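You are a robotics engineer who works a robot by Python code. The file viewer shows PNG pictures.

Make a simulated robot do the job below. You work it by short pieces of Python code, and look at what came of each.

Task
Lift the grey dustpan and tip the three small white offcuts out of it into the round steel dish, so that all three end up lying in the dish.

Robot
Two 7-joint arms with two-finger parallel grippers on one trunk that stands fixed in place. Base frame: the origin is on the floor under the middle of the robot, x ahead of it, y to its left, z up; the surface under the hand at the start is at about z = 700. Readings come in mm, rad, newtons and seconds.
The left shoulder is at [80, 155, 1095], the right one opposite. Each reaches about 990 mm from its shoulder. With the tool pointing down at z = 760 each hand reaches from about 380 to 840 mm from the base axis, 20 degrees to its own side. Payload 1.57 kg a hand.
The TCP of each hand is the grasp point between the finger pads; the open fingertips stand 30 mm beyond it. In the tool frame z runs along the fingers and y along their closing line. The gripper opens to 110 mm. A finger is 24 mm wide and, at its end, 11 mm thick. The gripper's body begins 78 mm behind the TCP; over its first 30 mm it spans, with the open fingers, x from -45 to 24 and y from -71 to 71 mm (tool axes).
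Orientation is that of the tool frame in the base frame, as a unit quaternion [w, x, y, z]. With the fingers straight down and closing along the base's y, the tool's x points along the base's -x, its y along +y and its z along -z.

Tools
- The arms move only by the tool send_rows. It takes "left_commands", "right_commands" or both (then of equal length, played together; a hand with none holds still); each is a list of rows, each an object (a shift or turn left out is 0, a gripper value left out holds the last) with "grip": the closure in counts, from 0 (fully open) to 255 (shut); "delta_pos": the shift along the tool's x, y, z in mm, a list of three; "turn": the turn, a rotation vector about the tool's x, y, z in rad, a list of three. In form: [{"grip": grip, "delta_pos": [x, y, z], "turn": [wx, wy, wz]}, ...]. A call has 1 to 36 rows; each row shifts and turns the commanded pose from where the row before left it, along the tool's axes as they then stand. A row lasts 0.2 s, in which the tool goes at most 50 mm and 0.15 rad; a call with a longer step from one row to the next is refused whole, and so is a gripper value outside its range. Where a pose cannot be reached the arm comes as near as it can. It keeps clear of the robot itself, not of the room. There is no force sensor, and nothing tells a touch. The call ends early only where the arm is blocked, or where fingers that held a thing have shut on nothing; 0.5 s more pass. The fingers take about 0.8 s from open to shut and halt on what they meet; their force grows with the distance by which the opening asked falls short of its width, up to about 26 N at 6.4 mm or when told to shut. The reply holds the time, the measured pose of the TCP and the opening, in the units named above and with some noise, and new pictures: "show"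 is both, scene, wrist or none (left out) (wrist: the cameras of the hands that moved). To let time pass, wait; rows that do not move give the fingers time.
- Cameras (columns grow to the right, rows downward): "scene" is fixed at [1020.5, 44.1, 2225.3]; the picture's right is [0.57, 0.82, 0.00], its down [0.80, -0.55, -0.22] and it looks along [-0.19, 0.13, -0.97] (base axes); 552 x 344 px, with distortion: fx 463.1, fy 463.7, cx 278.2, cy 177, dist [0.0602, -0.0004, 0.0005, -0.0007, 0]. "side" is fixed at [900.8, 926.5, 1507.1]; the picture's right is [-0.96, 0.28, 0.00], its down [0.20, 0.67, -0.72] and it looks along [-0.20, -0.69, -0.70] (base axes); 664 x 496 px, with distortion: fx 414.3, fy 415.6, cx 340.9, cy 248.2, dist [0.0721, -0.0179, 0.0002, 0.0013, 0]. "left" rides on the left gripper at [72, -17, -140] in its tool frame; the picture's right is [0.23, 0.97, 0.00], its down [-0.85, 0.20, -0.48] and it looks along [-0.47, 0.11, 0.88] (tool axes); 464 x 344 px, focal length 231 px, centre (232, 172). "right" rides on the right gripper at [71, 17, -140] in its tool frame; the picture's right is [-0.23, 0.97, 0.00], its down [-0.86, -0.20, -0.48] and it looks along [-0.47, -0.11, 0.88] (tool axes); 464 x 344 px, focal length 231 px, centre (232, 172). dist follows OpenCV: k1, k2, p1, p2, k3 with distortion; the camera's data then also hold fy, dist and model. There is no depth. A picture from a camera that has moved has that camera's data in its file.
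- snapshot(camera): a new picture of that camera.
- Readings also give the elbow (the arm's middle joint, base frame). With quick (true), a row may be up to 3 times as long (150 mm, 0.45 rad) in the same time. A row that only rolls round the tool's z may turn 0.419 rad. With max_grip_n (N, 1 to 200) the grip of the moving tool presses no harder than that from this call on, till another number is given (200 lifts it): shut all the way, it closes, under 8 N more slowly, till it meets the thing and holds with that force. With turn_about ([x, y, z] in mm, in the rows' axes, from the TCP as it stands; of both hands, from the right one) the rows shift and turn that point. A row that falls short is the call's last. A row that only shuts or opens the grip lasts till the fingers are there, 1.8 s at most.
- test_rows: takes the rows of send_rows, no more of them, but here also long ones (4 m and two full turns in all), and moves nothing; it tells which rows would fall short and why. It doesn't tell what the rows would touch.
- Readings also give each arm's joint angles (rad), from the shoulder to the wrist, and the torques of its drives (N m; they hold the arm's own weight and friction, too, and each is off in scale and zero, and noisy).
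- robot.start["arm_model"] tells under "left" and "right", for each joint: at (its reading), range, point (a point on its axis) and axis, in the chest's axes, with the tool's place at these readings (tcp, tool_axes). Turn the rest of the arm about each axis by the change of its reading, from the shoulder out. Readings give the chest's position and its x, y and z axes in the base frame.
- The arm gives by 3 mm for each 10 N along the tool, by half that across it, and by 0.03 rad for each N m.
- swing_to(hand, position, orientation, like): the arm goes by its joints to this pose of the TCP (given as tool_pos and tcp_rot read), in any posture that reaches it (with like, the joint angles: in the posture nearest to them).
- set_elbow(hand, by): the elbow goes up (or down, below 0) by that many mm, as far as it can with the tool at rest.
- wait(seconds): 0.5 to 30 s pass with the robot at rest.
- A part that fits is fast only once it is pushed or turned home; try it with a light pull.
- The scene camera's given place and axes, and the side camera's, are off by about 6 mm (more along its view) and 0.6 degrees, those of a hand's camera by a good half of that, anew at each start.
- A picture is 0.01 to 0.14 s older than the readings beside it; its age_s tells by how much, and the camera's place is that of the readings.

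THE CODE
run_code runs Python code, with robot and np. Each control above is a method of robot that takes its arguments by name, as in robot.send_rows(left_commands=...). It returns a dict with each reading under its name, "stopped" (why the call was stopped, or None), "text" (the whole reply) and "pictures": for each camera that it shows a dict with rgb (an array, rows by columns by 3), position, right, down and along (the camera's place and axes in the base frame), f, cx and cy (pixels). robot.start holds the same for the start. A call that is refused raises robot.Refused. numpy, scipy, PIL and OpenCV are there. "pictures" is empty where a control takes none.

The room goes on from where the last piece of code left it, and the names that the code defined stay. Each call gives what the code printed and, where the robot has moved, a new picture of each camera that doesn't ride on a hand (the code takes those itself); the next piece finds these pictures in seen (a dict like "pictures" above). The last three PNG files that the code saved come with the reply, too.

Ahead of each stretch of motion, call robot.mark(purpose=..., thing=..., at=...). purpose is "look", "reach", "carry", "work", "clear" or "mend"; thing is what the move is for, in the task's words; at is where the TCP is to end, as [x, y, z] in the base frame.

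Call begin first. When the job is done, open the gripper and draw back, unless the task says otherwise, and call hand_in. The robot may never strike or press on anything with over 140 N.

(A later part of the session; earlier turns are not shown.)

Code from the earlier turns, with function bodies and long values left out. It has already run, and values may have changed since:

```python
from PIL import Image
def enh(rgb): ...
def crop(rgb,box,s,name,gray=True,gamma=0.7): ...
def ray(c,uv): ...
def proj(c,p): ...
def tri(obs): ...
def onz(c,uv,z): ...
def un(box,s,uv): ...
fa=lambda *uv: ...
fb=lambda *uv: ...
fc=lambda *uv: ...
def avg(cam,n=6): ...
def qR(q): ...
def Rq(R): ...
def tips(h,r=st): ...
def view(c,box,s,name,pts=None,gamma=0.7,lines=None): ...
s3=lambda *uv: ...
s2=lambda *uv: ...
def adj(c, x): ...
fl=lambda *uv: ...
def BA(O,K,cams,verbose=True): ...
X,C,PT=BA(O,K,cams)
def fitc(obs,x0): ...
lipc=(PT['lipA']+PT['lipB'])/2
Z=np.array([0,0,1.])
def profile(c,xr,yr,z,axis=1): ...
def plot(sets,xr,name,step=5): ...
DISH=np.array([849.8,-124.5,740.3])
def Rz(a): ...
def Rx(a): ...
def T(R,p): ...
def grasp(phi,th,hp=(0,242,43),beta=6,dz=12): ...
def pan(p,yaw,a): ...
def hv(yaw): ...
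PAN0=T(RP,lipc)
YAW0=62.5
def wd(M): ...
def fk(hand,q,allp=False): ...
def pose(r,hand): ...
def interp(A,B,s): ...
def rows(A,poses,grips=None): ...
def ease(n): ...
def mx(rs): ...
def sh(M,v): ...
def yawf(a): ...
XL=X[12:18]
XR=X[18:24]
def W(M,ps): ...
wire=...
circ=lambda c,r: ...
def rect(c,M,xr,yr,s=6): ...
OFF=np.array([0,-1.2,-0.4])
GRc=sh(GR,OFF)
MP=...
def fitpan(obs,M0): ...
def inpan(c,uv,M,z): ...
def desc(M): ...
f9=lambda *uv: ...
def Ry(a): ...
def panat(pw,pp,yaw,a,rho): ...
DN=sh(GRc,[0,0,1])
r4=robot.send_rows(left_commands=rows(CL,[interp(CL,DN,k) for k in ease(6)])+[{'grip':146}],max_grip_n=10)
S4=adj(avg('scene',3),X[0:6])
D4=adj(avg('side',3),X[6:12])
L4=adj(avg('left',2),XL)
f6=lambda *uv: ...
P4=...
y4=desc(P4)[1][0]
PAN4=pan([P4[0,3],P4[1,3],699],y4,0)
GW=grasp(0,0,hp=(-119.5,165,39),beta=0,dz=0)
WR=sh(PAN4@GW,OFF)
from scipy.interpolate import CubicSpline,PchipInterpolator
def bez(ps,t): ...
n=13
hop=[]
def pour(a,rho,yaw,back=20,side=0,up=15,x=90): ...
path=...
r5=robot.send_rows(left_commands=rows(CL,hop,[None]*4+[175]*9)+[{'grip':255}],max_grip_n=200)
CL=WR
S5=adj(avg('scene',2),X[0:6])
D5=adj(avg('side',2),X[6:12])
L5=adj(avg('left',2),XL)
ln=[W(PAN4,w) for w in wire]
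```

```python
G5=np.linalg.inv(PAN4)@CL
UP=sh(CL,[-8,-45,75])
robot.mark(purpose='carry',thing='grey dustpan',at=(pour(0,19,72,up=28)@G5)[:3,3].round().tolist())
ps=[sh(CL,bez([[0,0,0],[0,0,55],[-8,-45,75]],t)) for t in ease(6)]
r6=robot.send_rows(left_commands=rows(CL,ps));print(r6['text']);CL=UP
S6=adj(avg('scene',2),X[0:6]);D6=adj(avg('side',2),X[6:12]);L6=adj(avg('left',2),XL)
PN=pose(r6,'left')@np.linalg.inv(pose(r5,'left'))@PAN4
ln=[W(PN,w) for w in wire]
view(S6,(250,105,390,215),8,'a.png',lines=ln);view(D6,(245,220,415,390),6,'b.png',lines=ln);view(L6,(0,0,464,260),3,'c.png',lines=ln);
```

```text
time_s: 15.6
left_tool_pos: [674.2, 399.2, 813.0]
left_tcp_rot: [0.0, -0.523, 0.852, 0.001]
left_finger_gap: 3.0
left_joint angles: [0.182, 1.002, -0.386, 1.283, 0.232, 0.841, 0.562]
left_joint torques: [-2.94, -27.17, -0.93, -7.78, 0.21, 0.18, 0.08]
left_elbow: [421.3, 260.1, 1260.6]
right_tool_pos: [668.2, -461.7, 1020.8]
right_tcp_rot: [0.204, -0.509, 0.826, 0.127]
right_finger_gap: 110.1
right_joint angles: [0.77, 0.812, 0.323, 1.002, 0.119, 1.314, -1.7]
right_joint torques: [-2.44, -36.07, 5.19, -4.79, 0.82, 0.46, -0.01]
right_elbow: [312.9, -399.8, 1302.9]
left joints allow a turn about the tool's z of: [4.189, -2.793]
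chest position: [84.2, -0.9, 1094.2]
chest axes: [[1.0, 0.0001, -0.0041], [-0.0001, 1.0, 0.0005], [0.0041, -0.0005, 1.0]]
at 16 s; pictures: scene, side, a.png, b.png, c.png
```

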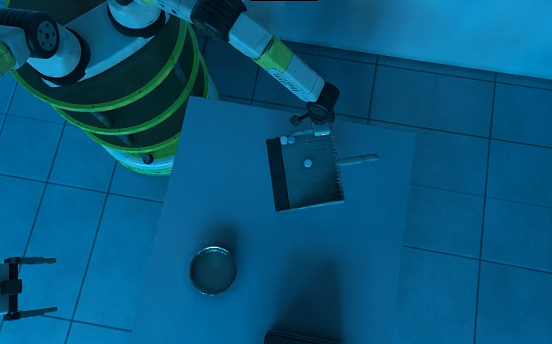

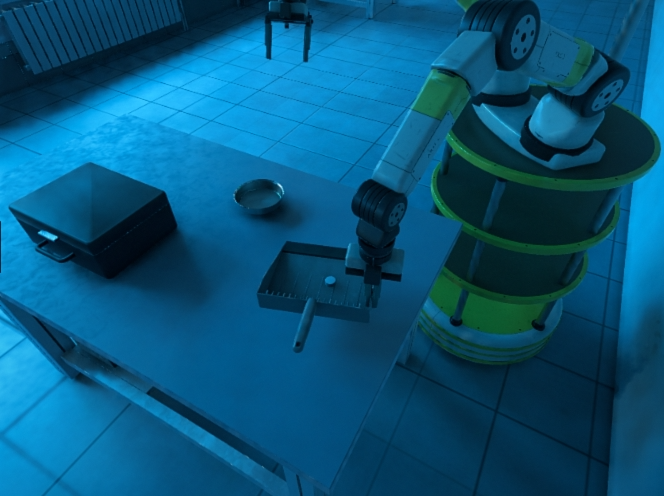

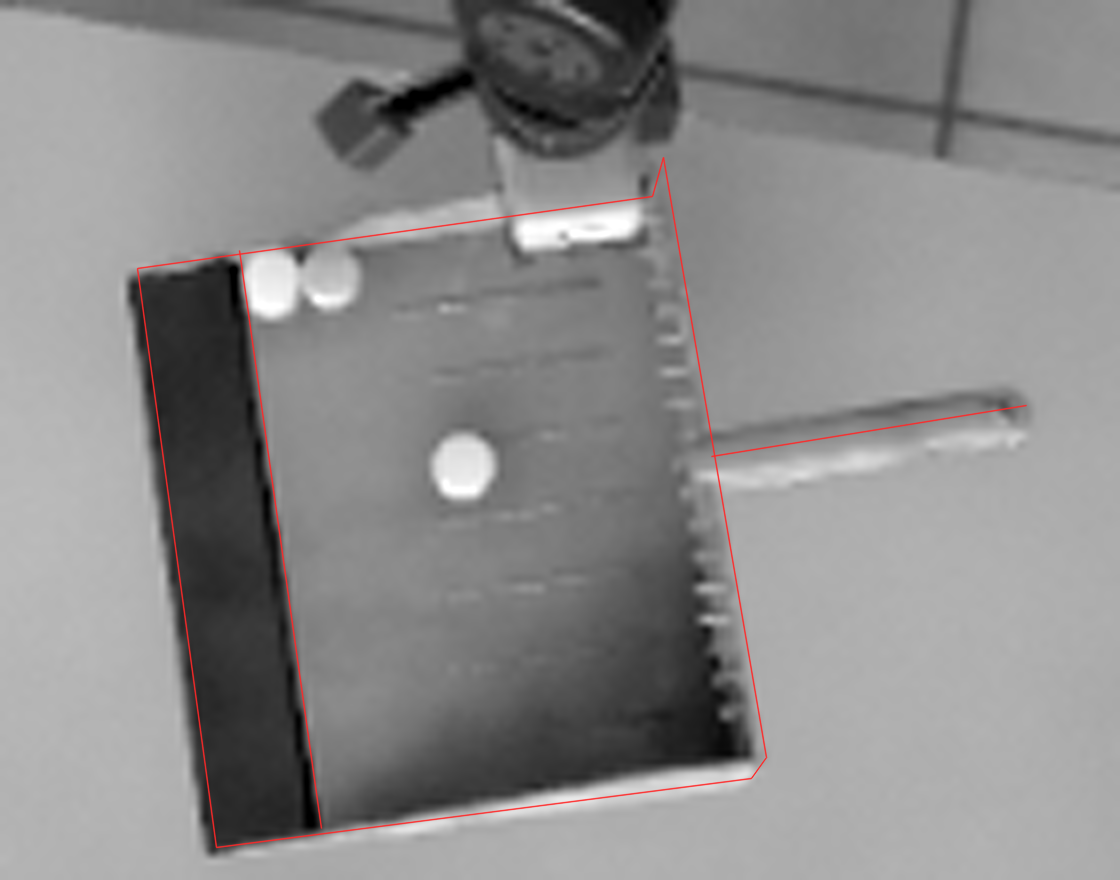

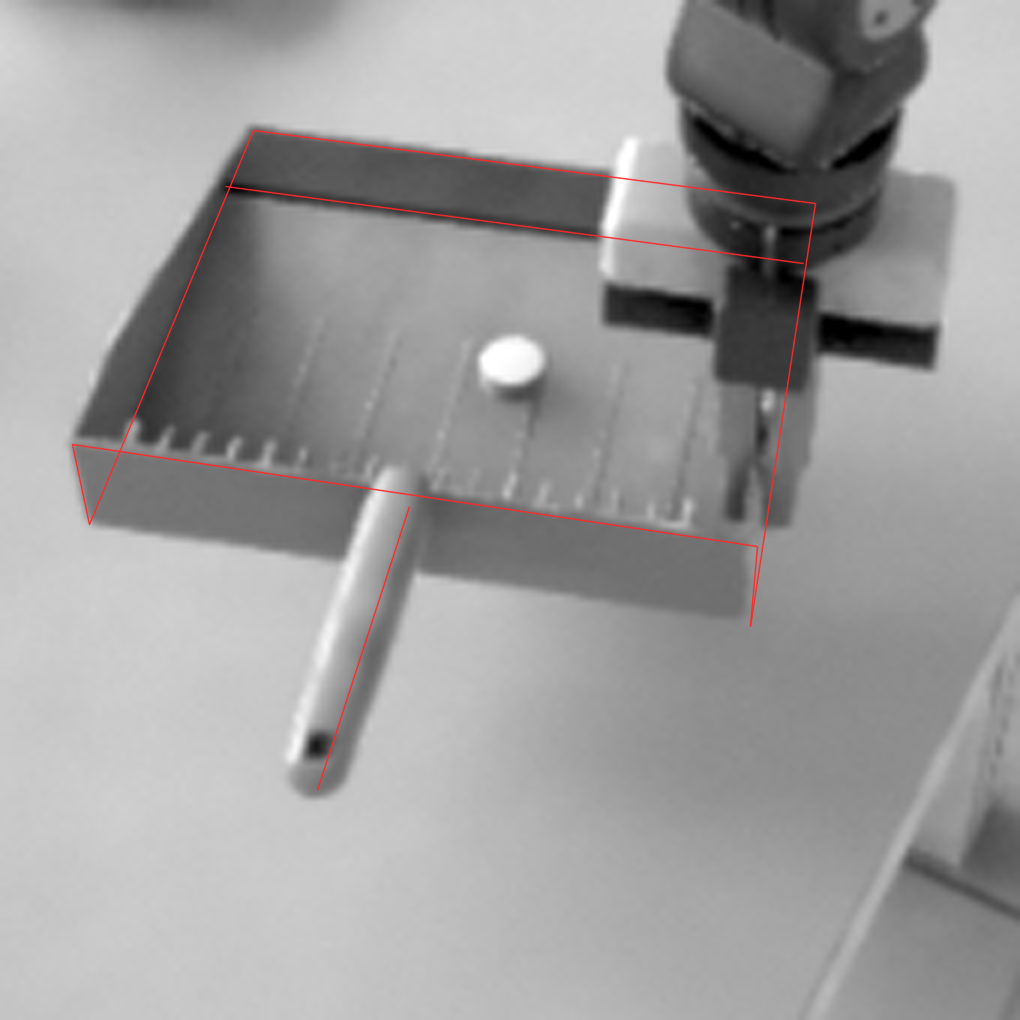

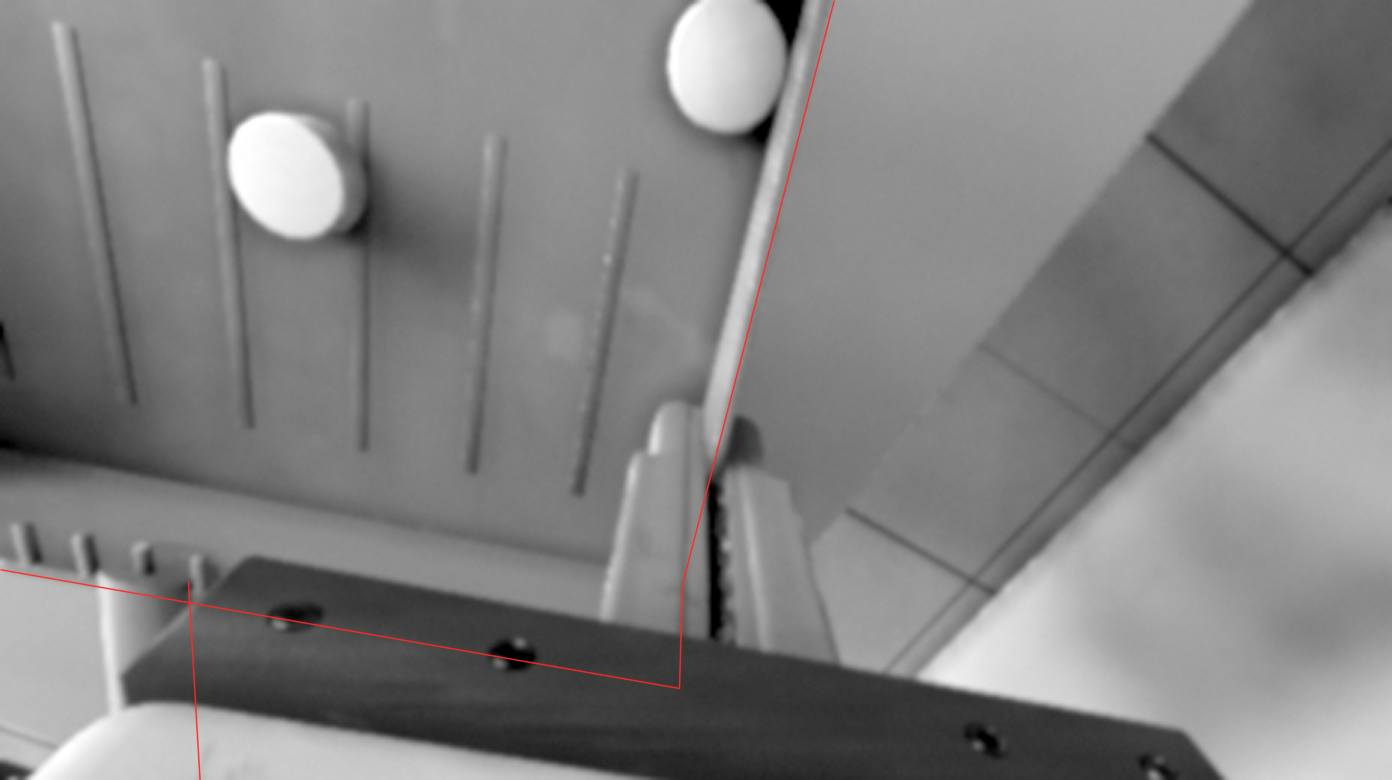

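```python
PC=CL@np.linalg.inv(G5);p0=W(PC,[(90,0,0)])[0]
p1=DISH+5*hv(76)-12*hv(-14)+27*Z
n=21;ps=[]
rho=PchipInterpolator([0,3,12,15,21],[0,0.5,12.5,16,20])
for i in range(1,n+1):
    t=min(1,i/14);k=t*t*(3-2*t)
    ps.append(panat(p0+(p1-p0)*k,(90,0,0),y4+(76-y4)*k,-1*k,float(rho(i)))@G5)
lr=rows(CL,ps);print(mx(lr),[round(wd(p)) for p in ps]);t=robot.test_rows(left_commands=lr)['text'];print(t)
assert 'every row' in t
robot.mark(purpose='carry',thing='grey dustpan',at=ps[-1][:3,3].round().tolist())
r7=robot.send_rows(left_commands=lr);print(r7['text']);CL=ps[-1]
GM=np.linalg.inv(PAN4)@pose(r5,'left')
def look(r,lines=True):
    global Sx,Dx,Rx_,PN
    Sx=adj(avg('scene',2),X[0:6]);Dx=adj(avg('side',1),X[6:12]);Rx_=adj(avg('right',2),XR)
    PN=pose(r,'left')@np.linalg.inv(GM)
    ln=[W(PN,w) for w in wire[:1]]+[circ(DISH,75.7)] if lines else None
    view(Sx,(150,165,320,305),7,'a.png',lines=ln);view(Dx,(200,95,380,265),5,'b.png',lines=ln)
    Image.fromarray(view(Rx_,(195,110,335,215),9,None,lines=ln)[::-1,::-1]).save('c.png')
look(r7)
```

```text
(np.float64(33.1), np.float64(0.038)) [643, 639, 634, 628, 625, 623, 625, 629, 636, 645, 655, 664, 672, 679, 685, 690, 694, 699, 702, 706, 708]
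every row is in reach
time_s: 20.0
left_tool_pos: [699.6, 86.9, 871.1]
left_tcp_rot: [-0.113, -0.606, 0.776, 0.133]
left_finger_gap: 3.0
left_joint angles: [-0.305, 1.201, -0.475, 0.894, 0.237, 1.466, 1.323]
left_joint torques: [-2.91, -29.57, -2.1, -7.69, 0.02, 0.43, 0.15]
left_elbow: [445.7, 75.8, 1218.6]
right_tool_pos: [669.6, -462.2, 1021.0]
right_tcp_rot: [0.204, -0.509, 0.826, 0.127]
right_finger_gap: 110.1
right_joint angles: [0.77, 0.81, 0.325, 1.005, 0.119, 1.312, -1.7]
right_joint torques: [-2.91, -35.74, 4.84, -5.53, 0.79, 0.37, -0.1]
right_elbow: [310.9, -397.0, 1302.9]
left joints allow a turn about the tool's z of: [4.712, -1.92]
chest position: [83.8, -1.7, 1094.8]
chest axes: [[1.0, 0.0, -0.0043], [0.0, 1.0, 0.0013], [0.0043, -0.0013, 1.0]]
at 20 s; pictures: scene, side, a.png, b.png, c.png
```

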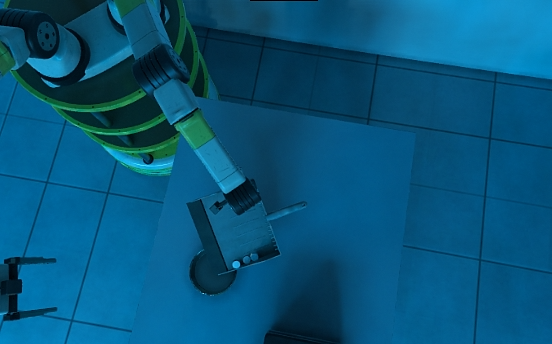

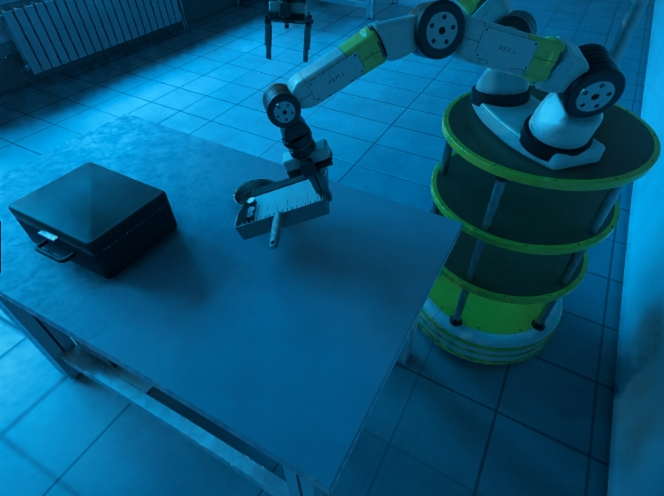

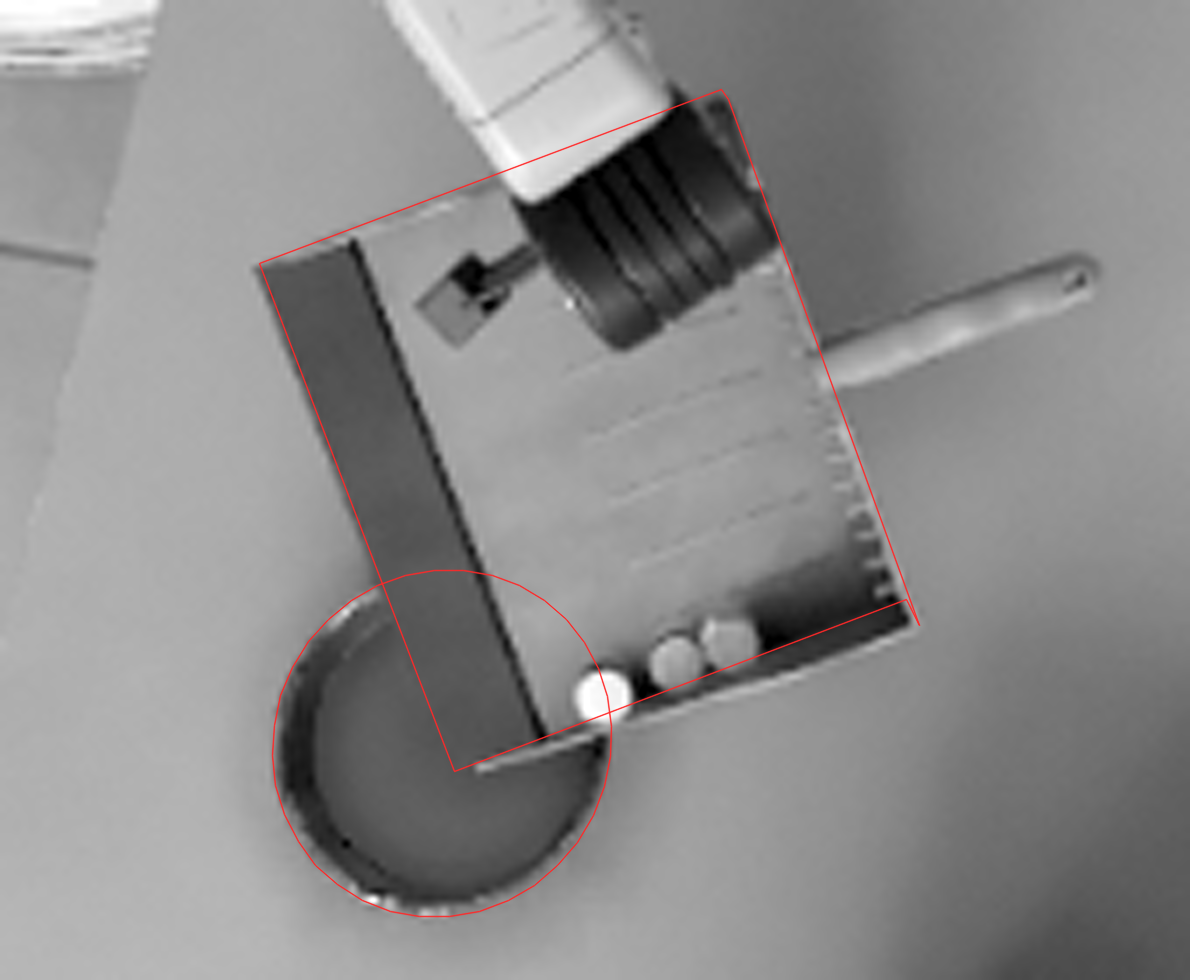

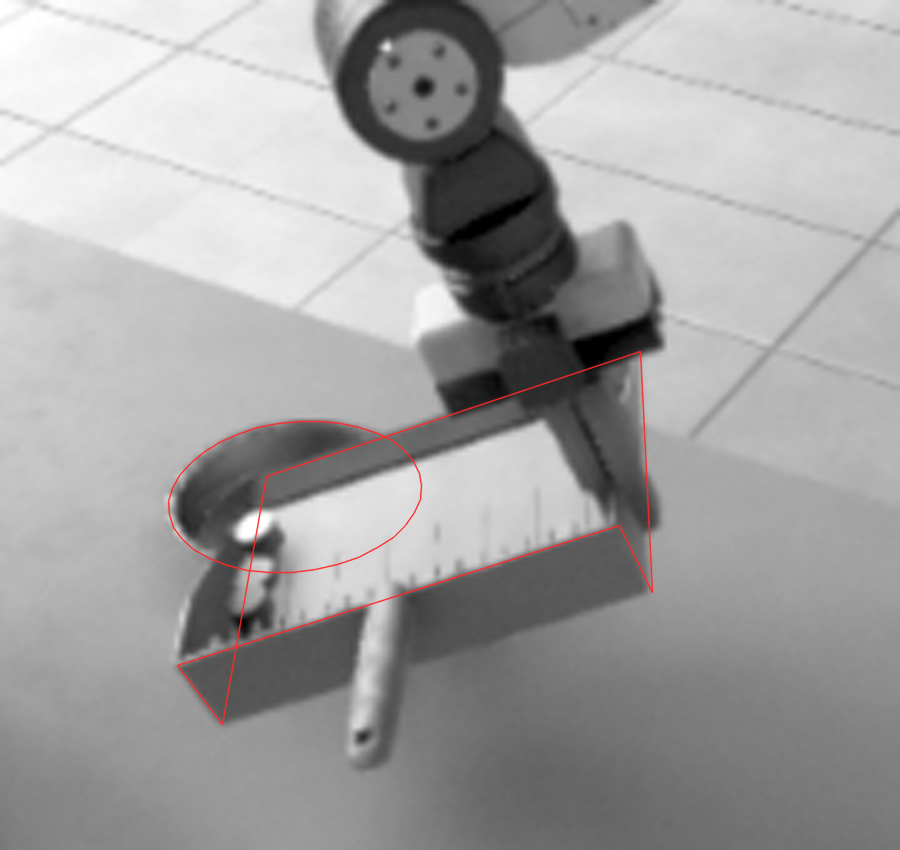

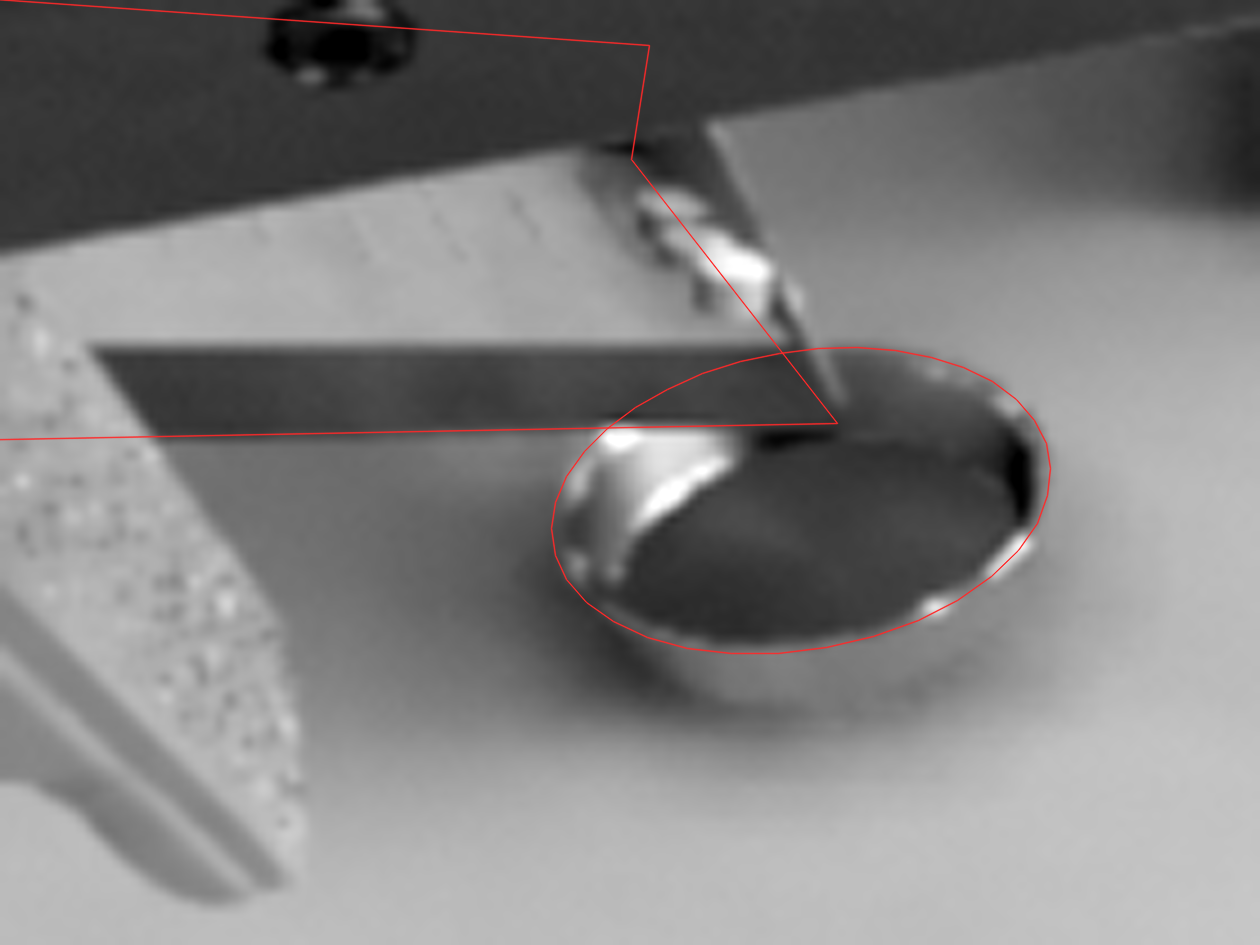

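```python
def clear(Pn):
    q=W(np.linalg.inv(Pn),np.array([DISH+75.7*hv(a) for a in range(0,360,3)]))
    d=np.maximum(np.maximum(np.array([-121,0,0])-q,q-np.array([121,213,10])),0)
    return round(float(np.linalg.norm(d,axis=1).min()),1)
PC=CL@np.linalg.inv(G5);q=W(PC,[(100,0,0)])[0]-DISH
key=np.array([[-1,20,76,q@hv(76),q@hv(-14),q[2]],[25,14,69,17,-8,3],[50,13,62,19,-8,-2],[80,13,54,22,-8,-3],[112,13,47,30,-8,-3]])
kf=PchipInterpolator(key[:,0],key)
def pk(a): return pour(*kf(a),x=100)
aa=-1+51*ease(16)
ps=[pk(a)@G5 for a in aa]
print([clear(pk(a)) for a in range(0,112,8)],[round(wd(pk(a)@G5)) for a in range(0,112,8)])
t=robot.test_rows(left_commands=rows(CL,ps+[pk(a)@G5 for a in range(56,113,8)]))['text'];print(t)
assert 'every row' in t and min(clear(pk(a)) for a in aa)>7
lr=rows(CL,ps);print(mx(lr))
robot.mark(purpose='work',thing='grey dustpan (tip the offcuts into the round steel dish)',at=(pk(90)@G5)[:3,3].round().tolist())
r8=robot.send_rows(left_commands=lr);print(r8['text']);CL=ps[-1]
look(r8)
```

```text
[15.4, 16.4, 17.8, 19.3, 16.4, 14.2, 12.9, 12.4, 12.0, 11.7, 11.6, 11.5, 10.9, 9.6] [707, 698, 688, 681, 676, 670, 662, 654, 644, 633, 623, 614, 608, 604]
every row is in reach
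(np.float64(10.2), np.float64(0.092))
time_s: 23.5
left_tool_pos: [728.1, 46.2, 933.4]
left_tcp_rot: [0.312, -0.422, 0.795, 0.306]
left_finger_gap: 3.0
left_joint angles: [-0.871, 1.265, -0.86, 1.213, -0.26, 1.051, 1.543]
left_joint torques: [-1.57, -25.86, -6.51, -6.54, -1.26, 0.46, 0.3]
left_elbow: [348.5, -98.0, 1233.5]
right_tool_pos: [669.4, -462.3, 1021.1]
right_tcp_rot: [0.204, -0.509, 0.826, 0.127]
right_finger_gap: 110.1
right_joint angles: [0.77, 0.81, 0.323, 1.005, 0.119, 1.312, -1.698]
right_joint torques: [-2.64, -35.87, 5.15, -5.24, 0.86, 0.39, -0.03]
right_elbow: [312.3, -397.9, 1302.8]
left joints allow a turn about the tool's z of: [4.887, -2.094]
chest position: [83.3, -2.1, 1094.3]
chest axes: [[1.0, 0.0, -0.0039], [0.0, 1.0, 0.002], [0.0039, -0.002, 1.0]]
at 24 s; pictures: scene, side, a.png, b.png, c.png
```

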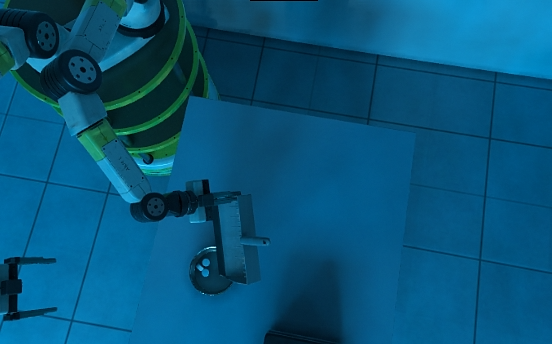

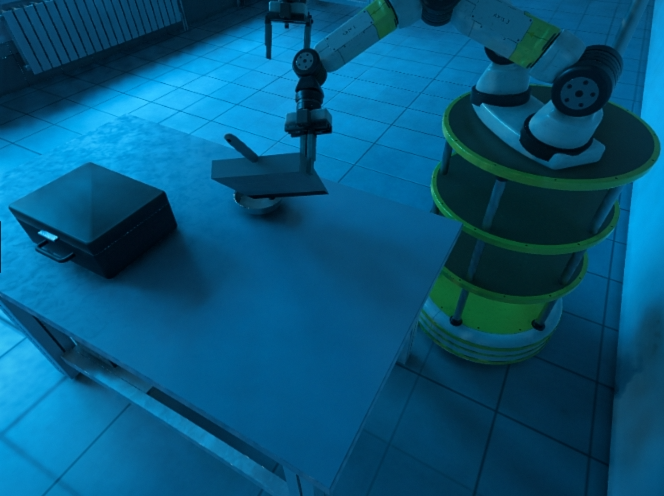

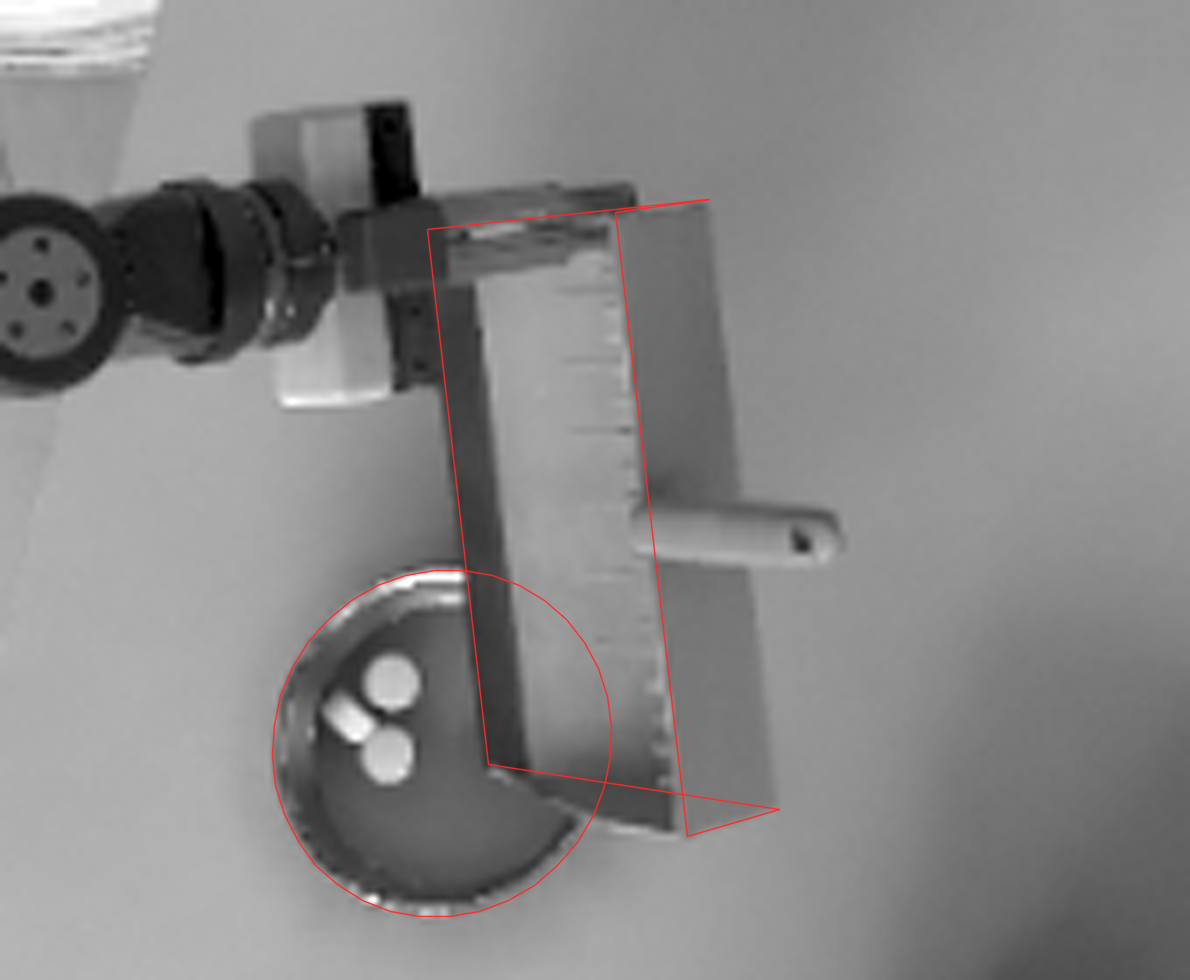

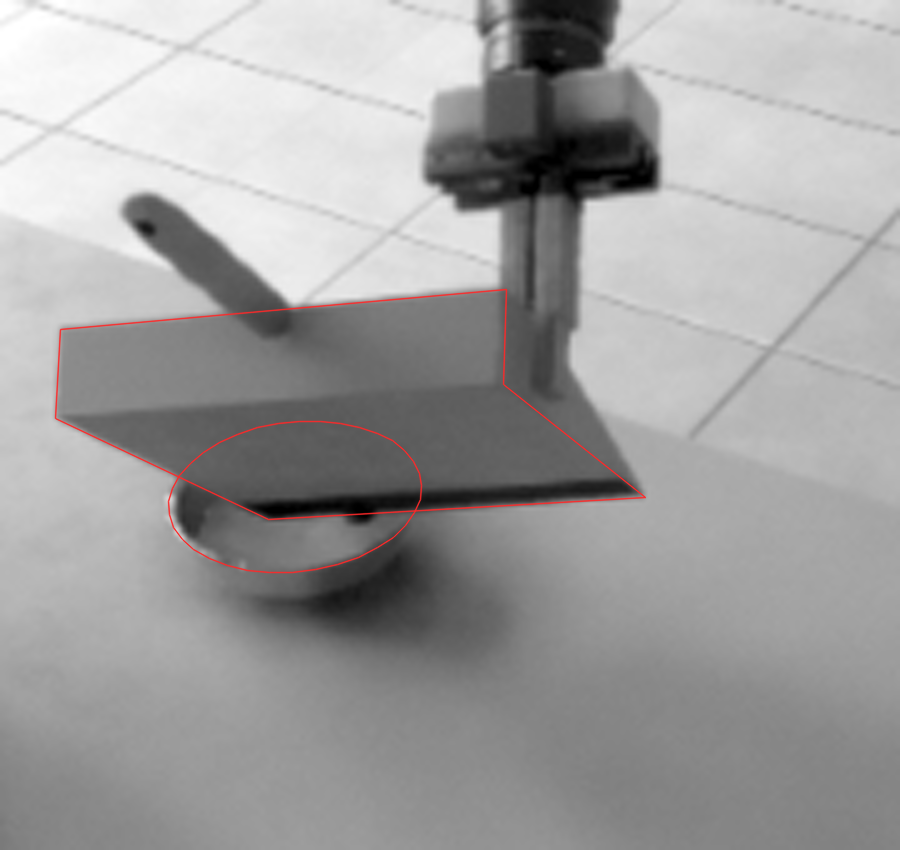

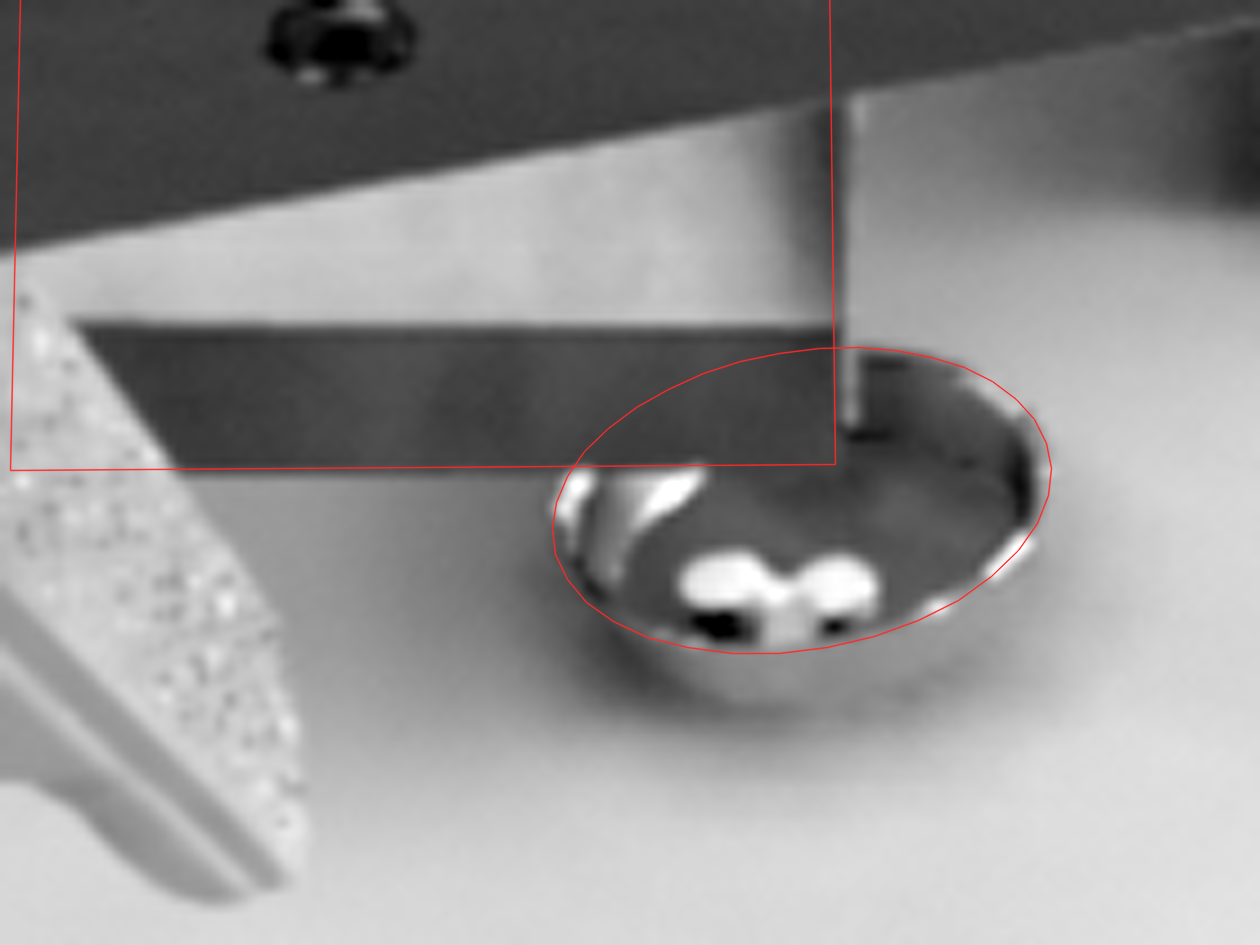

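```python
PC=CL@np.linalg.inv(G5);PE=pan([lipc[0],lipc[1],699],YAW0,0)
pa=W(PC,[(100,0,0)])[0];pb=W(PE,[(100,0,0)])[0]
ps=[];cl=[]
for t in ease(18):
    p=bez([pa,pa+[5,15,70],pb+[0,-30,65],pb+[0,0,40],pb],t)
    R=interp(PC,PE,1-(1-min(1,t/0.9))**1.3)[:3,:3]
    Pn=T(R,p-R@[100,0,0]);ps.append(Pn@G5);cl.append((clear(Pn),round(float(W(Pn,list(MP.values()))[:,2].min()),1)))
lr=rows(CL,ps);print(mx(lr),cl)
t=robot.test_rows(left_commands=lr)['text'];print(t)
assert 'every row' in t and min(c[0] for c in cl)>10 and min(c[1] for c in cl)>698.5
robot.mark(purpose='carry',thing='grey dustpan (back to its place)',at=ps[-1][:3,3].round().tolist())
r9=robot.send_rows(left_commands=lr);print(r9['text']);CL=ps[-1]
S9=adj(avg('scene',1),X[0:6]);D9=adj(avg('side',1),X[6:12])
ln=[W(PAN0,w) for w in wire]
view(D9,(245,255,415,425),6,'b.png',lines=ln);view(S9,(175,230,255,310),8,'a.png');
```

```text
(np.float64(54.1), np.float64(0.089)) [(14.9, 737.1), (20.1, 743.7), (26.1, 752.4), (30.2, 761.0), (29.2, 767.9), (35.2, 771.6), (63.6, 771.9), (99.4, 768.8), (135.7, 763.0), (168.5, 755.2), (195.1, 746.4), (214.4, 737.1), (227.0, 728.0), (234.3, 719.4), (237.9, 710.4), (239.6, 704.4), (240.2, 700.4), (240.4, 699.0)]
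every row is in reach
Traceback (most recent call last):
  File "code23", line 13, in <module>
    r9=robot.send_rows(left_commands=lr);print(r9['text']);CL=ps[-1]
Refused: row 7 steps farther than a row can; nothing moved
at 24 s; pictures: scene, side
```

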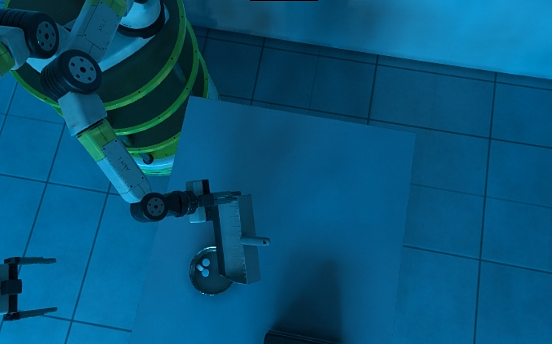

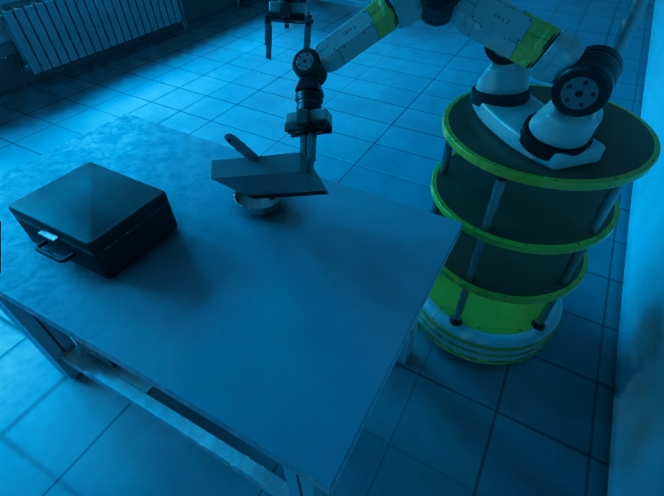

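```python
ps=[]
for t in ease(22):
    p=bez([pa,pa+[5,15,70],pb+[0,-30,65],pb+[0,0,40],pb],t)
    R=interp(PC,PE,1-(1-min(1,t/0.9))**1.3)[:3,:3]
    ps.append(T(R,p-R@[100,0,0])@G5)
lr=rows(CL,ps);print(mx(lr))
robot.mark(purpose='carry',thing='grey dustpan (back to its place)',at=ps[-1][:3,3].round().tolist())
r9=robot.send_rows(left_commands=lr);print(r9['text']);CL=ps[-1]
S9=adj(avg('scene',1),X[0:6]);D9=adj(avg('side',1),X[6:12])
ln=[W(PAN0,w) for w in wire]
view(D9,(245,255,415,425),6,'b.png',lines=ln);view(S9,(175,230,255,310),8,'a.png');
```

```text
(np.float64(44.3), np.float64(0.073))
time_s: 28.3
left_tool_pos: [679.1, 445.8, 739.7]
left_tcp_rot: [0.002, -0.519, 0.855, 0.0]
left_finger_gap: 3.0
left_joint angles: [0.354, 1.162, -0.243, 1.101, 0.112, 0.815, 0.574]
left_joint torques: [-2.56, -27.63, 0.31, -7.72, 0.17, 0.1, 0.15]
left_elbow: [427.6, 310.4, 1192.2]
right_tool_pos: [668.8, -460.7, 1021.8]
right_tcp_rot: [0.204, -0.509, 0.826, 0.127]
right_finger_gap: 110.1
right_joint angles: [0.77, 0.812, 0.323, 1.004, 0.119, 1.314, -1.7]
right_joint torques: [-2.49, -35.79, 5.21, -4.88, 0.9, 0.53, 0.01]
right_elbow: [309.9, -397.4, 1303.6]
left joints allow a turn about the tool's z of: [4.189, -2.793]
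chest position: [84.8, -1.4, 1095.6]
chest axes: [[1.0, 0.0, -0.004], [0.0, 1.0, 0.0003], [0.004, -0.0003, 1.0]]
at 28 s; pictures: scene, side, b.png, a.png
```

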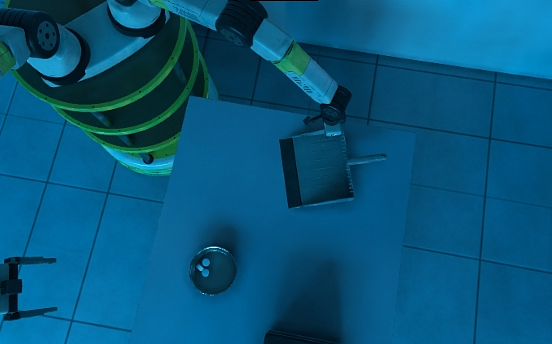

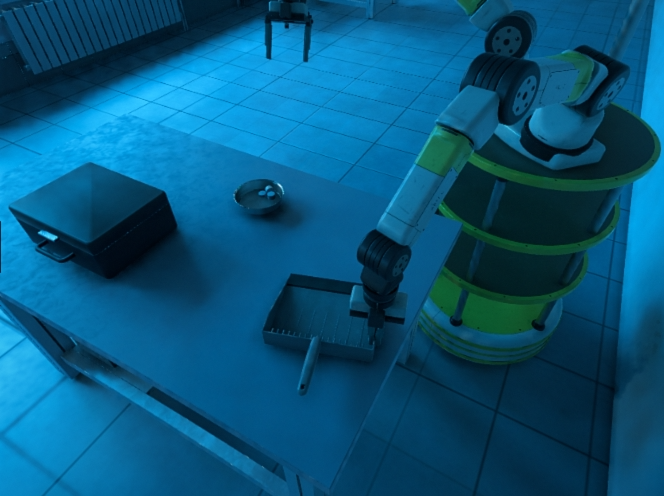

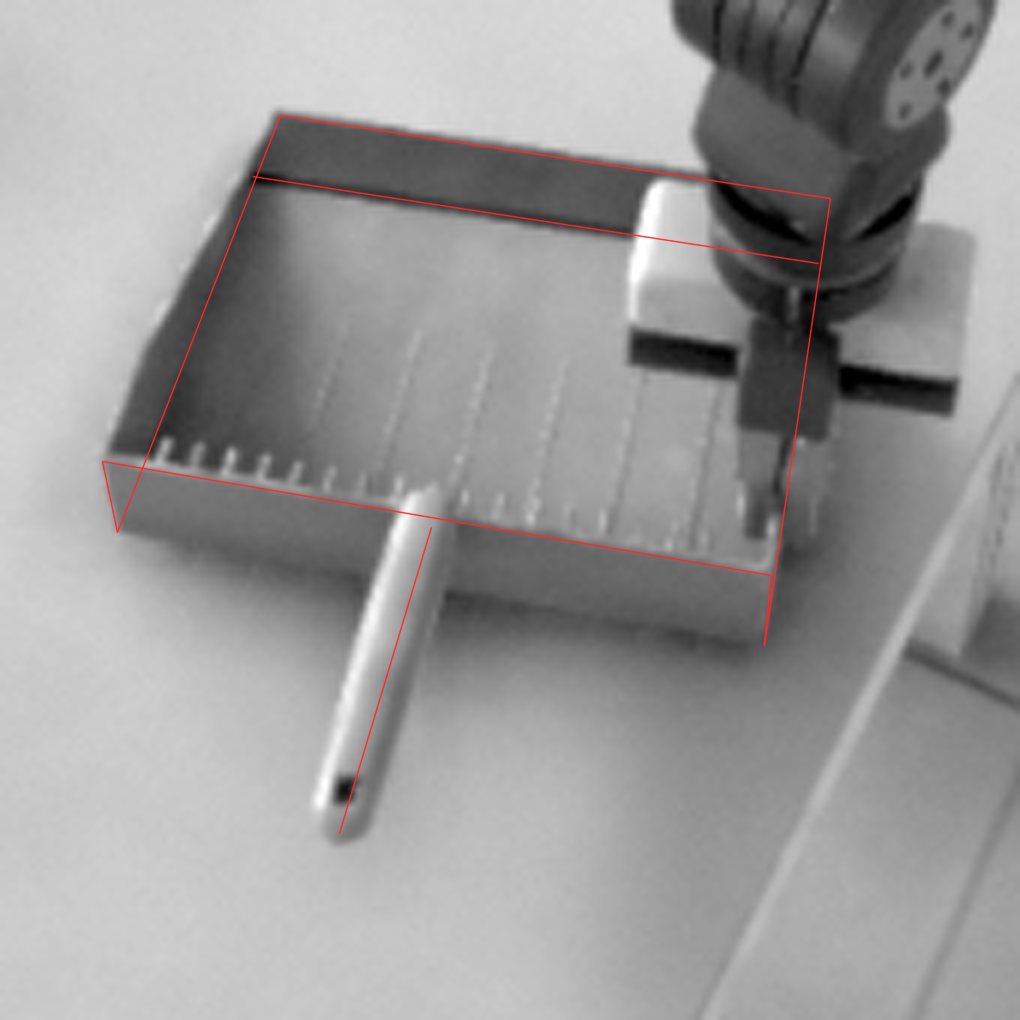

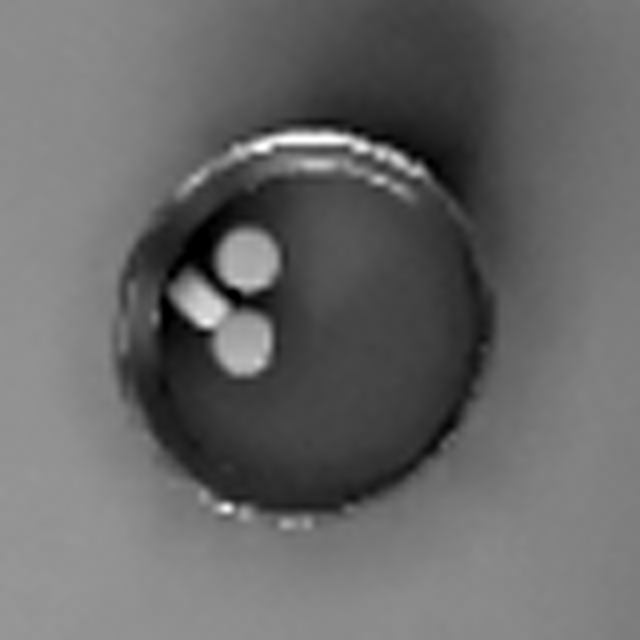

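```python
ps=[sh(CL,bez([[0,0,0],[0,0,110],[-55,-20,190]],t)) for t in ease(8)]
robot.mark(purpose='clear',thing='grey dustpan',at=ps[-1][:3,3].round().tolist())
r10=robot.send_rows(left_commands=[{'grip':160}]+rows(CL,ps,[140,100,50,0,0,0,0,0]));print(r10['text']);CL=ps[-1]
Sx=adj(avg('scene',2),X[0:6]);Dx=adj(avg('side',2),X[6:12]);Rx_=adj(avg('right',2),XR)
view(Sx,(170,110,400,310),5,'a.png',lines=[W(PAN0,wire[0]),circ(DISH,75.7)]);view(Dx,(220,165,300,230),10,'b.png')
Image.fromarray(view(Rx_,(205,125,290,190),10,None)[::-1,::-1]).save('c.png')
```

```text
time_s: 31.2
left_tool_pos: [624.3, 425.0, 927.4]
left_tcp_rot: [0.001, -0.52, 0.854, 0.002]
left_finger_gap: 110.0
left_joint angles: [0.253, 0.719, -0.297, 1.44, 0.065, 0.925, 0.581]
left_joint torques: [-2.25, -23.3, -0.5, -6.95, -0.15, 0.29, 0.22]
left_elbow: [353.6, 279.1, 1348.8]
right_tool_pos: [668.9, -460.7, 1021.6]
right_tcp_rot: [0.204, -0.509, 0.826, 0.127]
right_finger_gap: 110.1
right_joint angles: [0.77, 0.813, 0.323, 1.0, 0.119, 1.314, -1.7]
right_joint torques: [-2.06, -36.31, 5.23, -5.08, 0.85, 0.34, -0.03]
right_elbow: [309.9, -397.4, 1303.6]
left joints allow a turn about the tool's z of: [4.189, -2.967]
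chest position: [84.5, -1.5, 1095.7]
chest axes: [[1.0, 0.0, -0.0037], [0.0, 1.0, 0.0004], [0.0037, -0.0004, 1.0]]
at 31 s; pictures: scene, side, a.png, b.png, c.png
```

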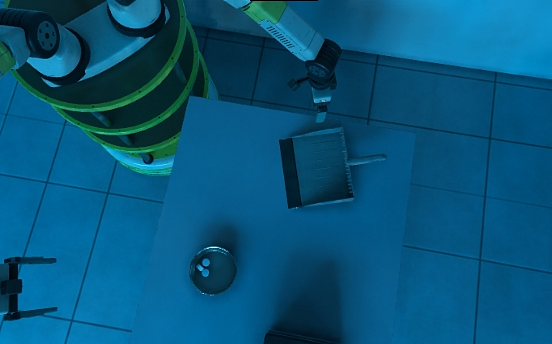

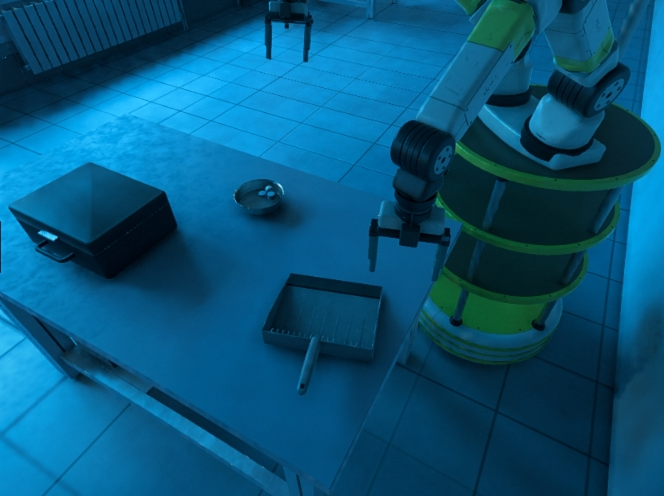

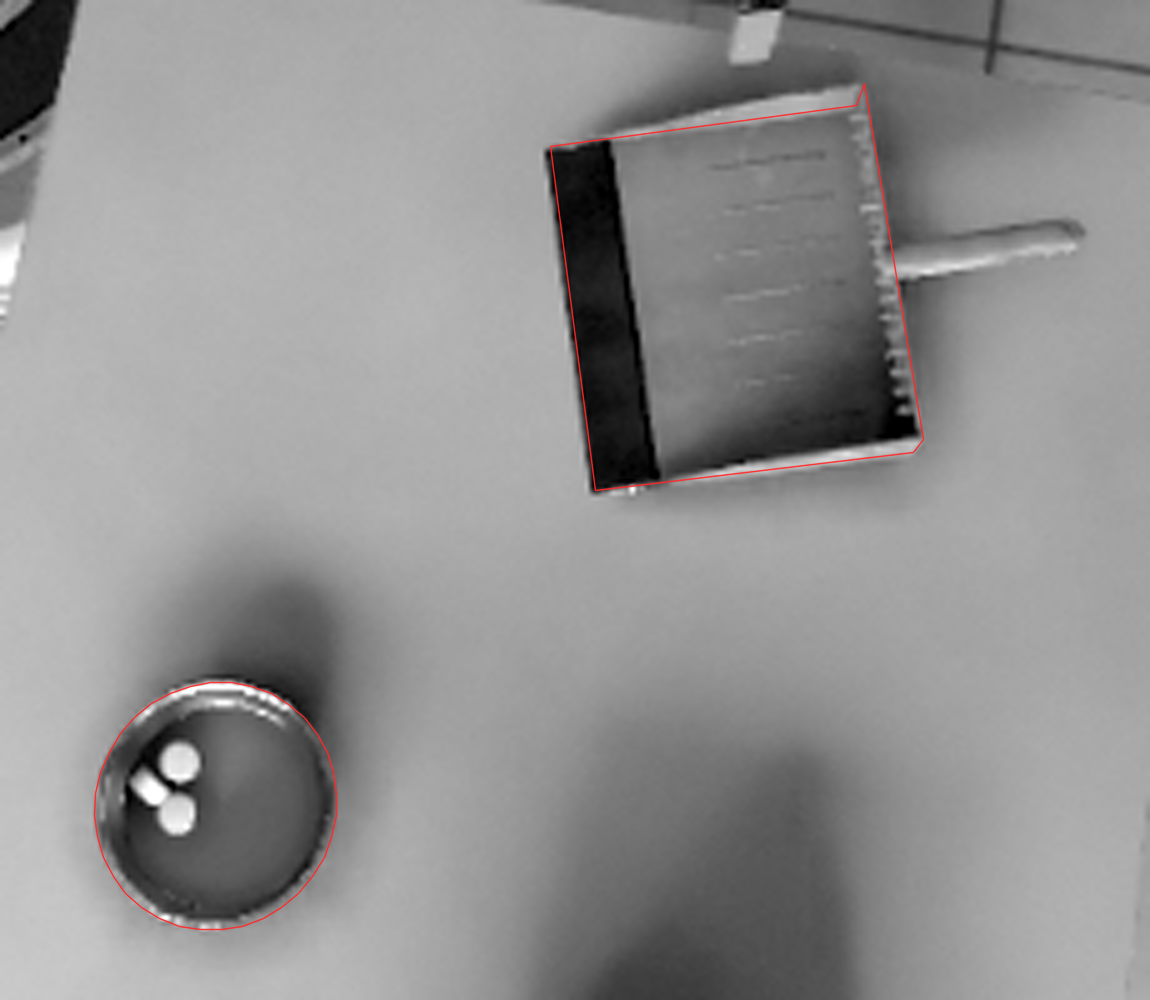

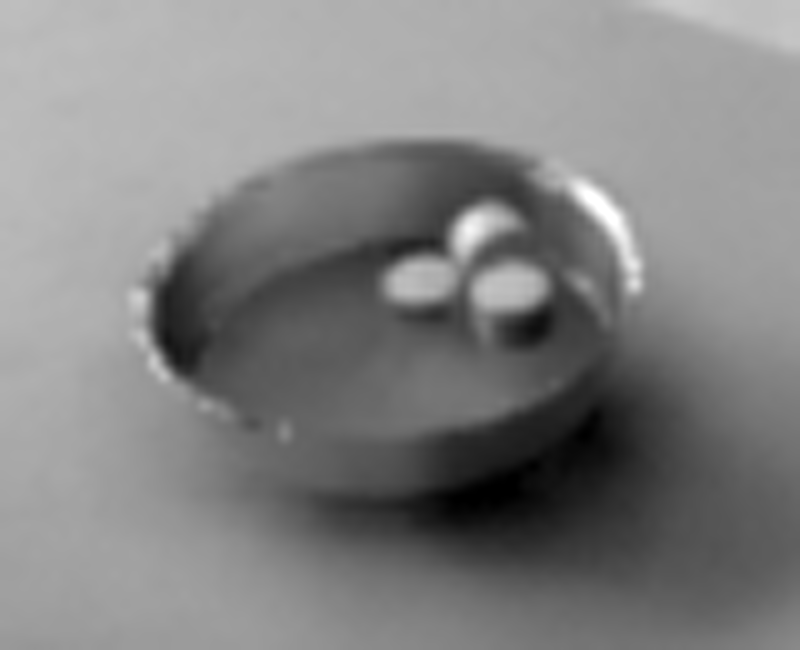

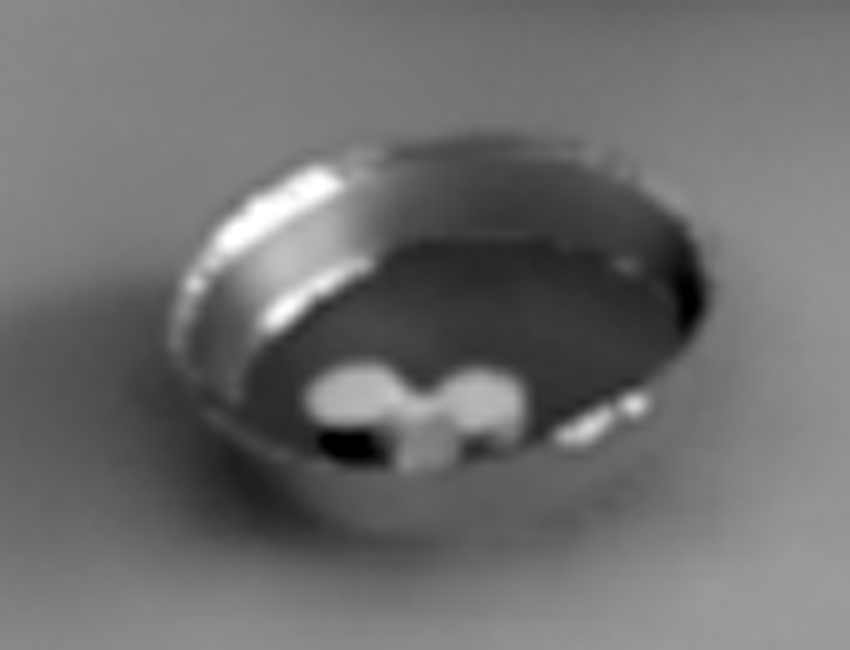

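Request:
hand_in()

```text
Handed in.
```

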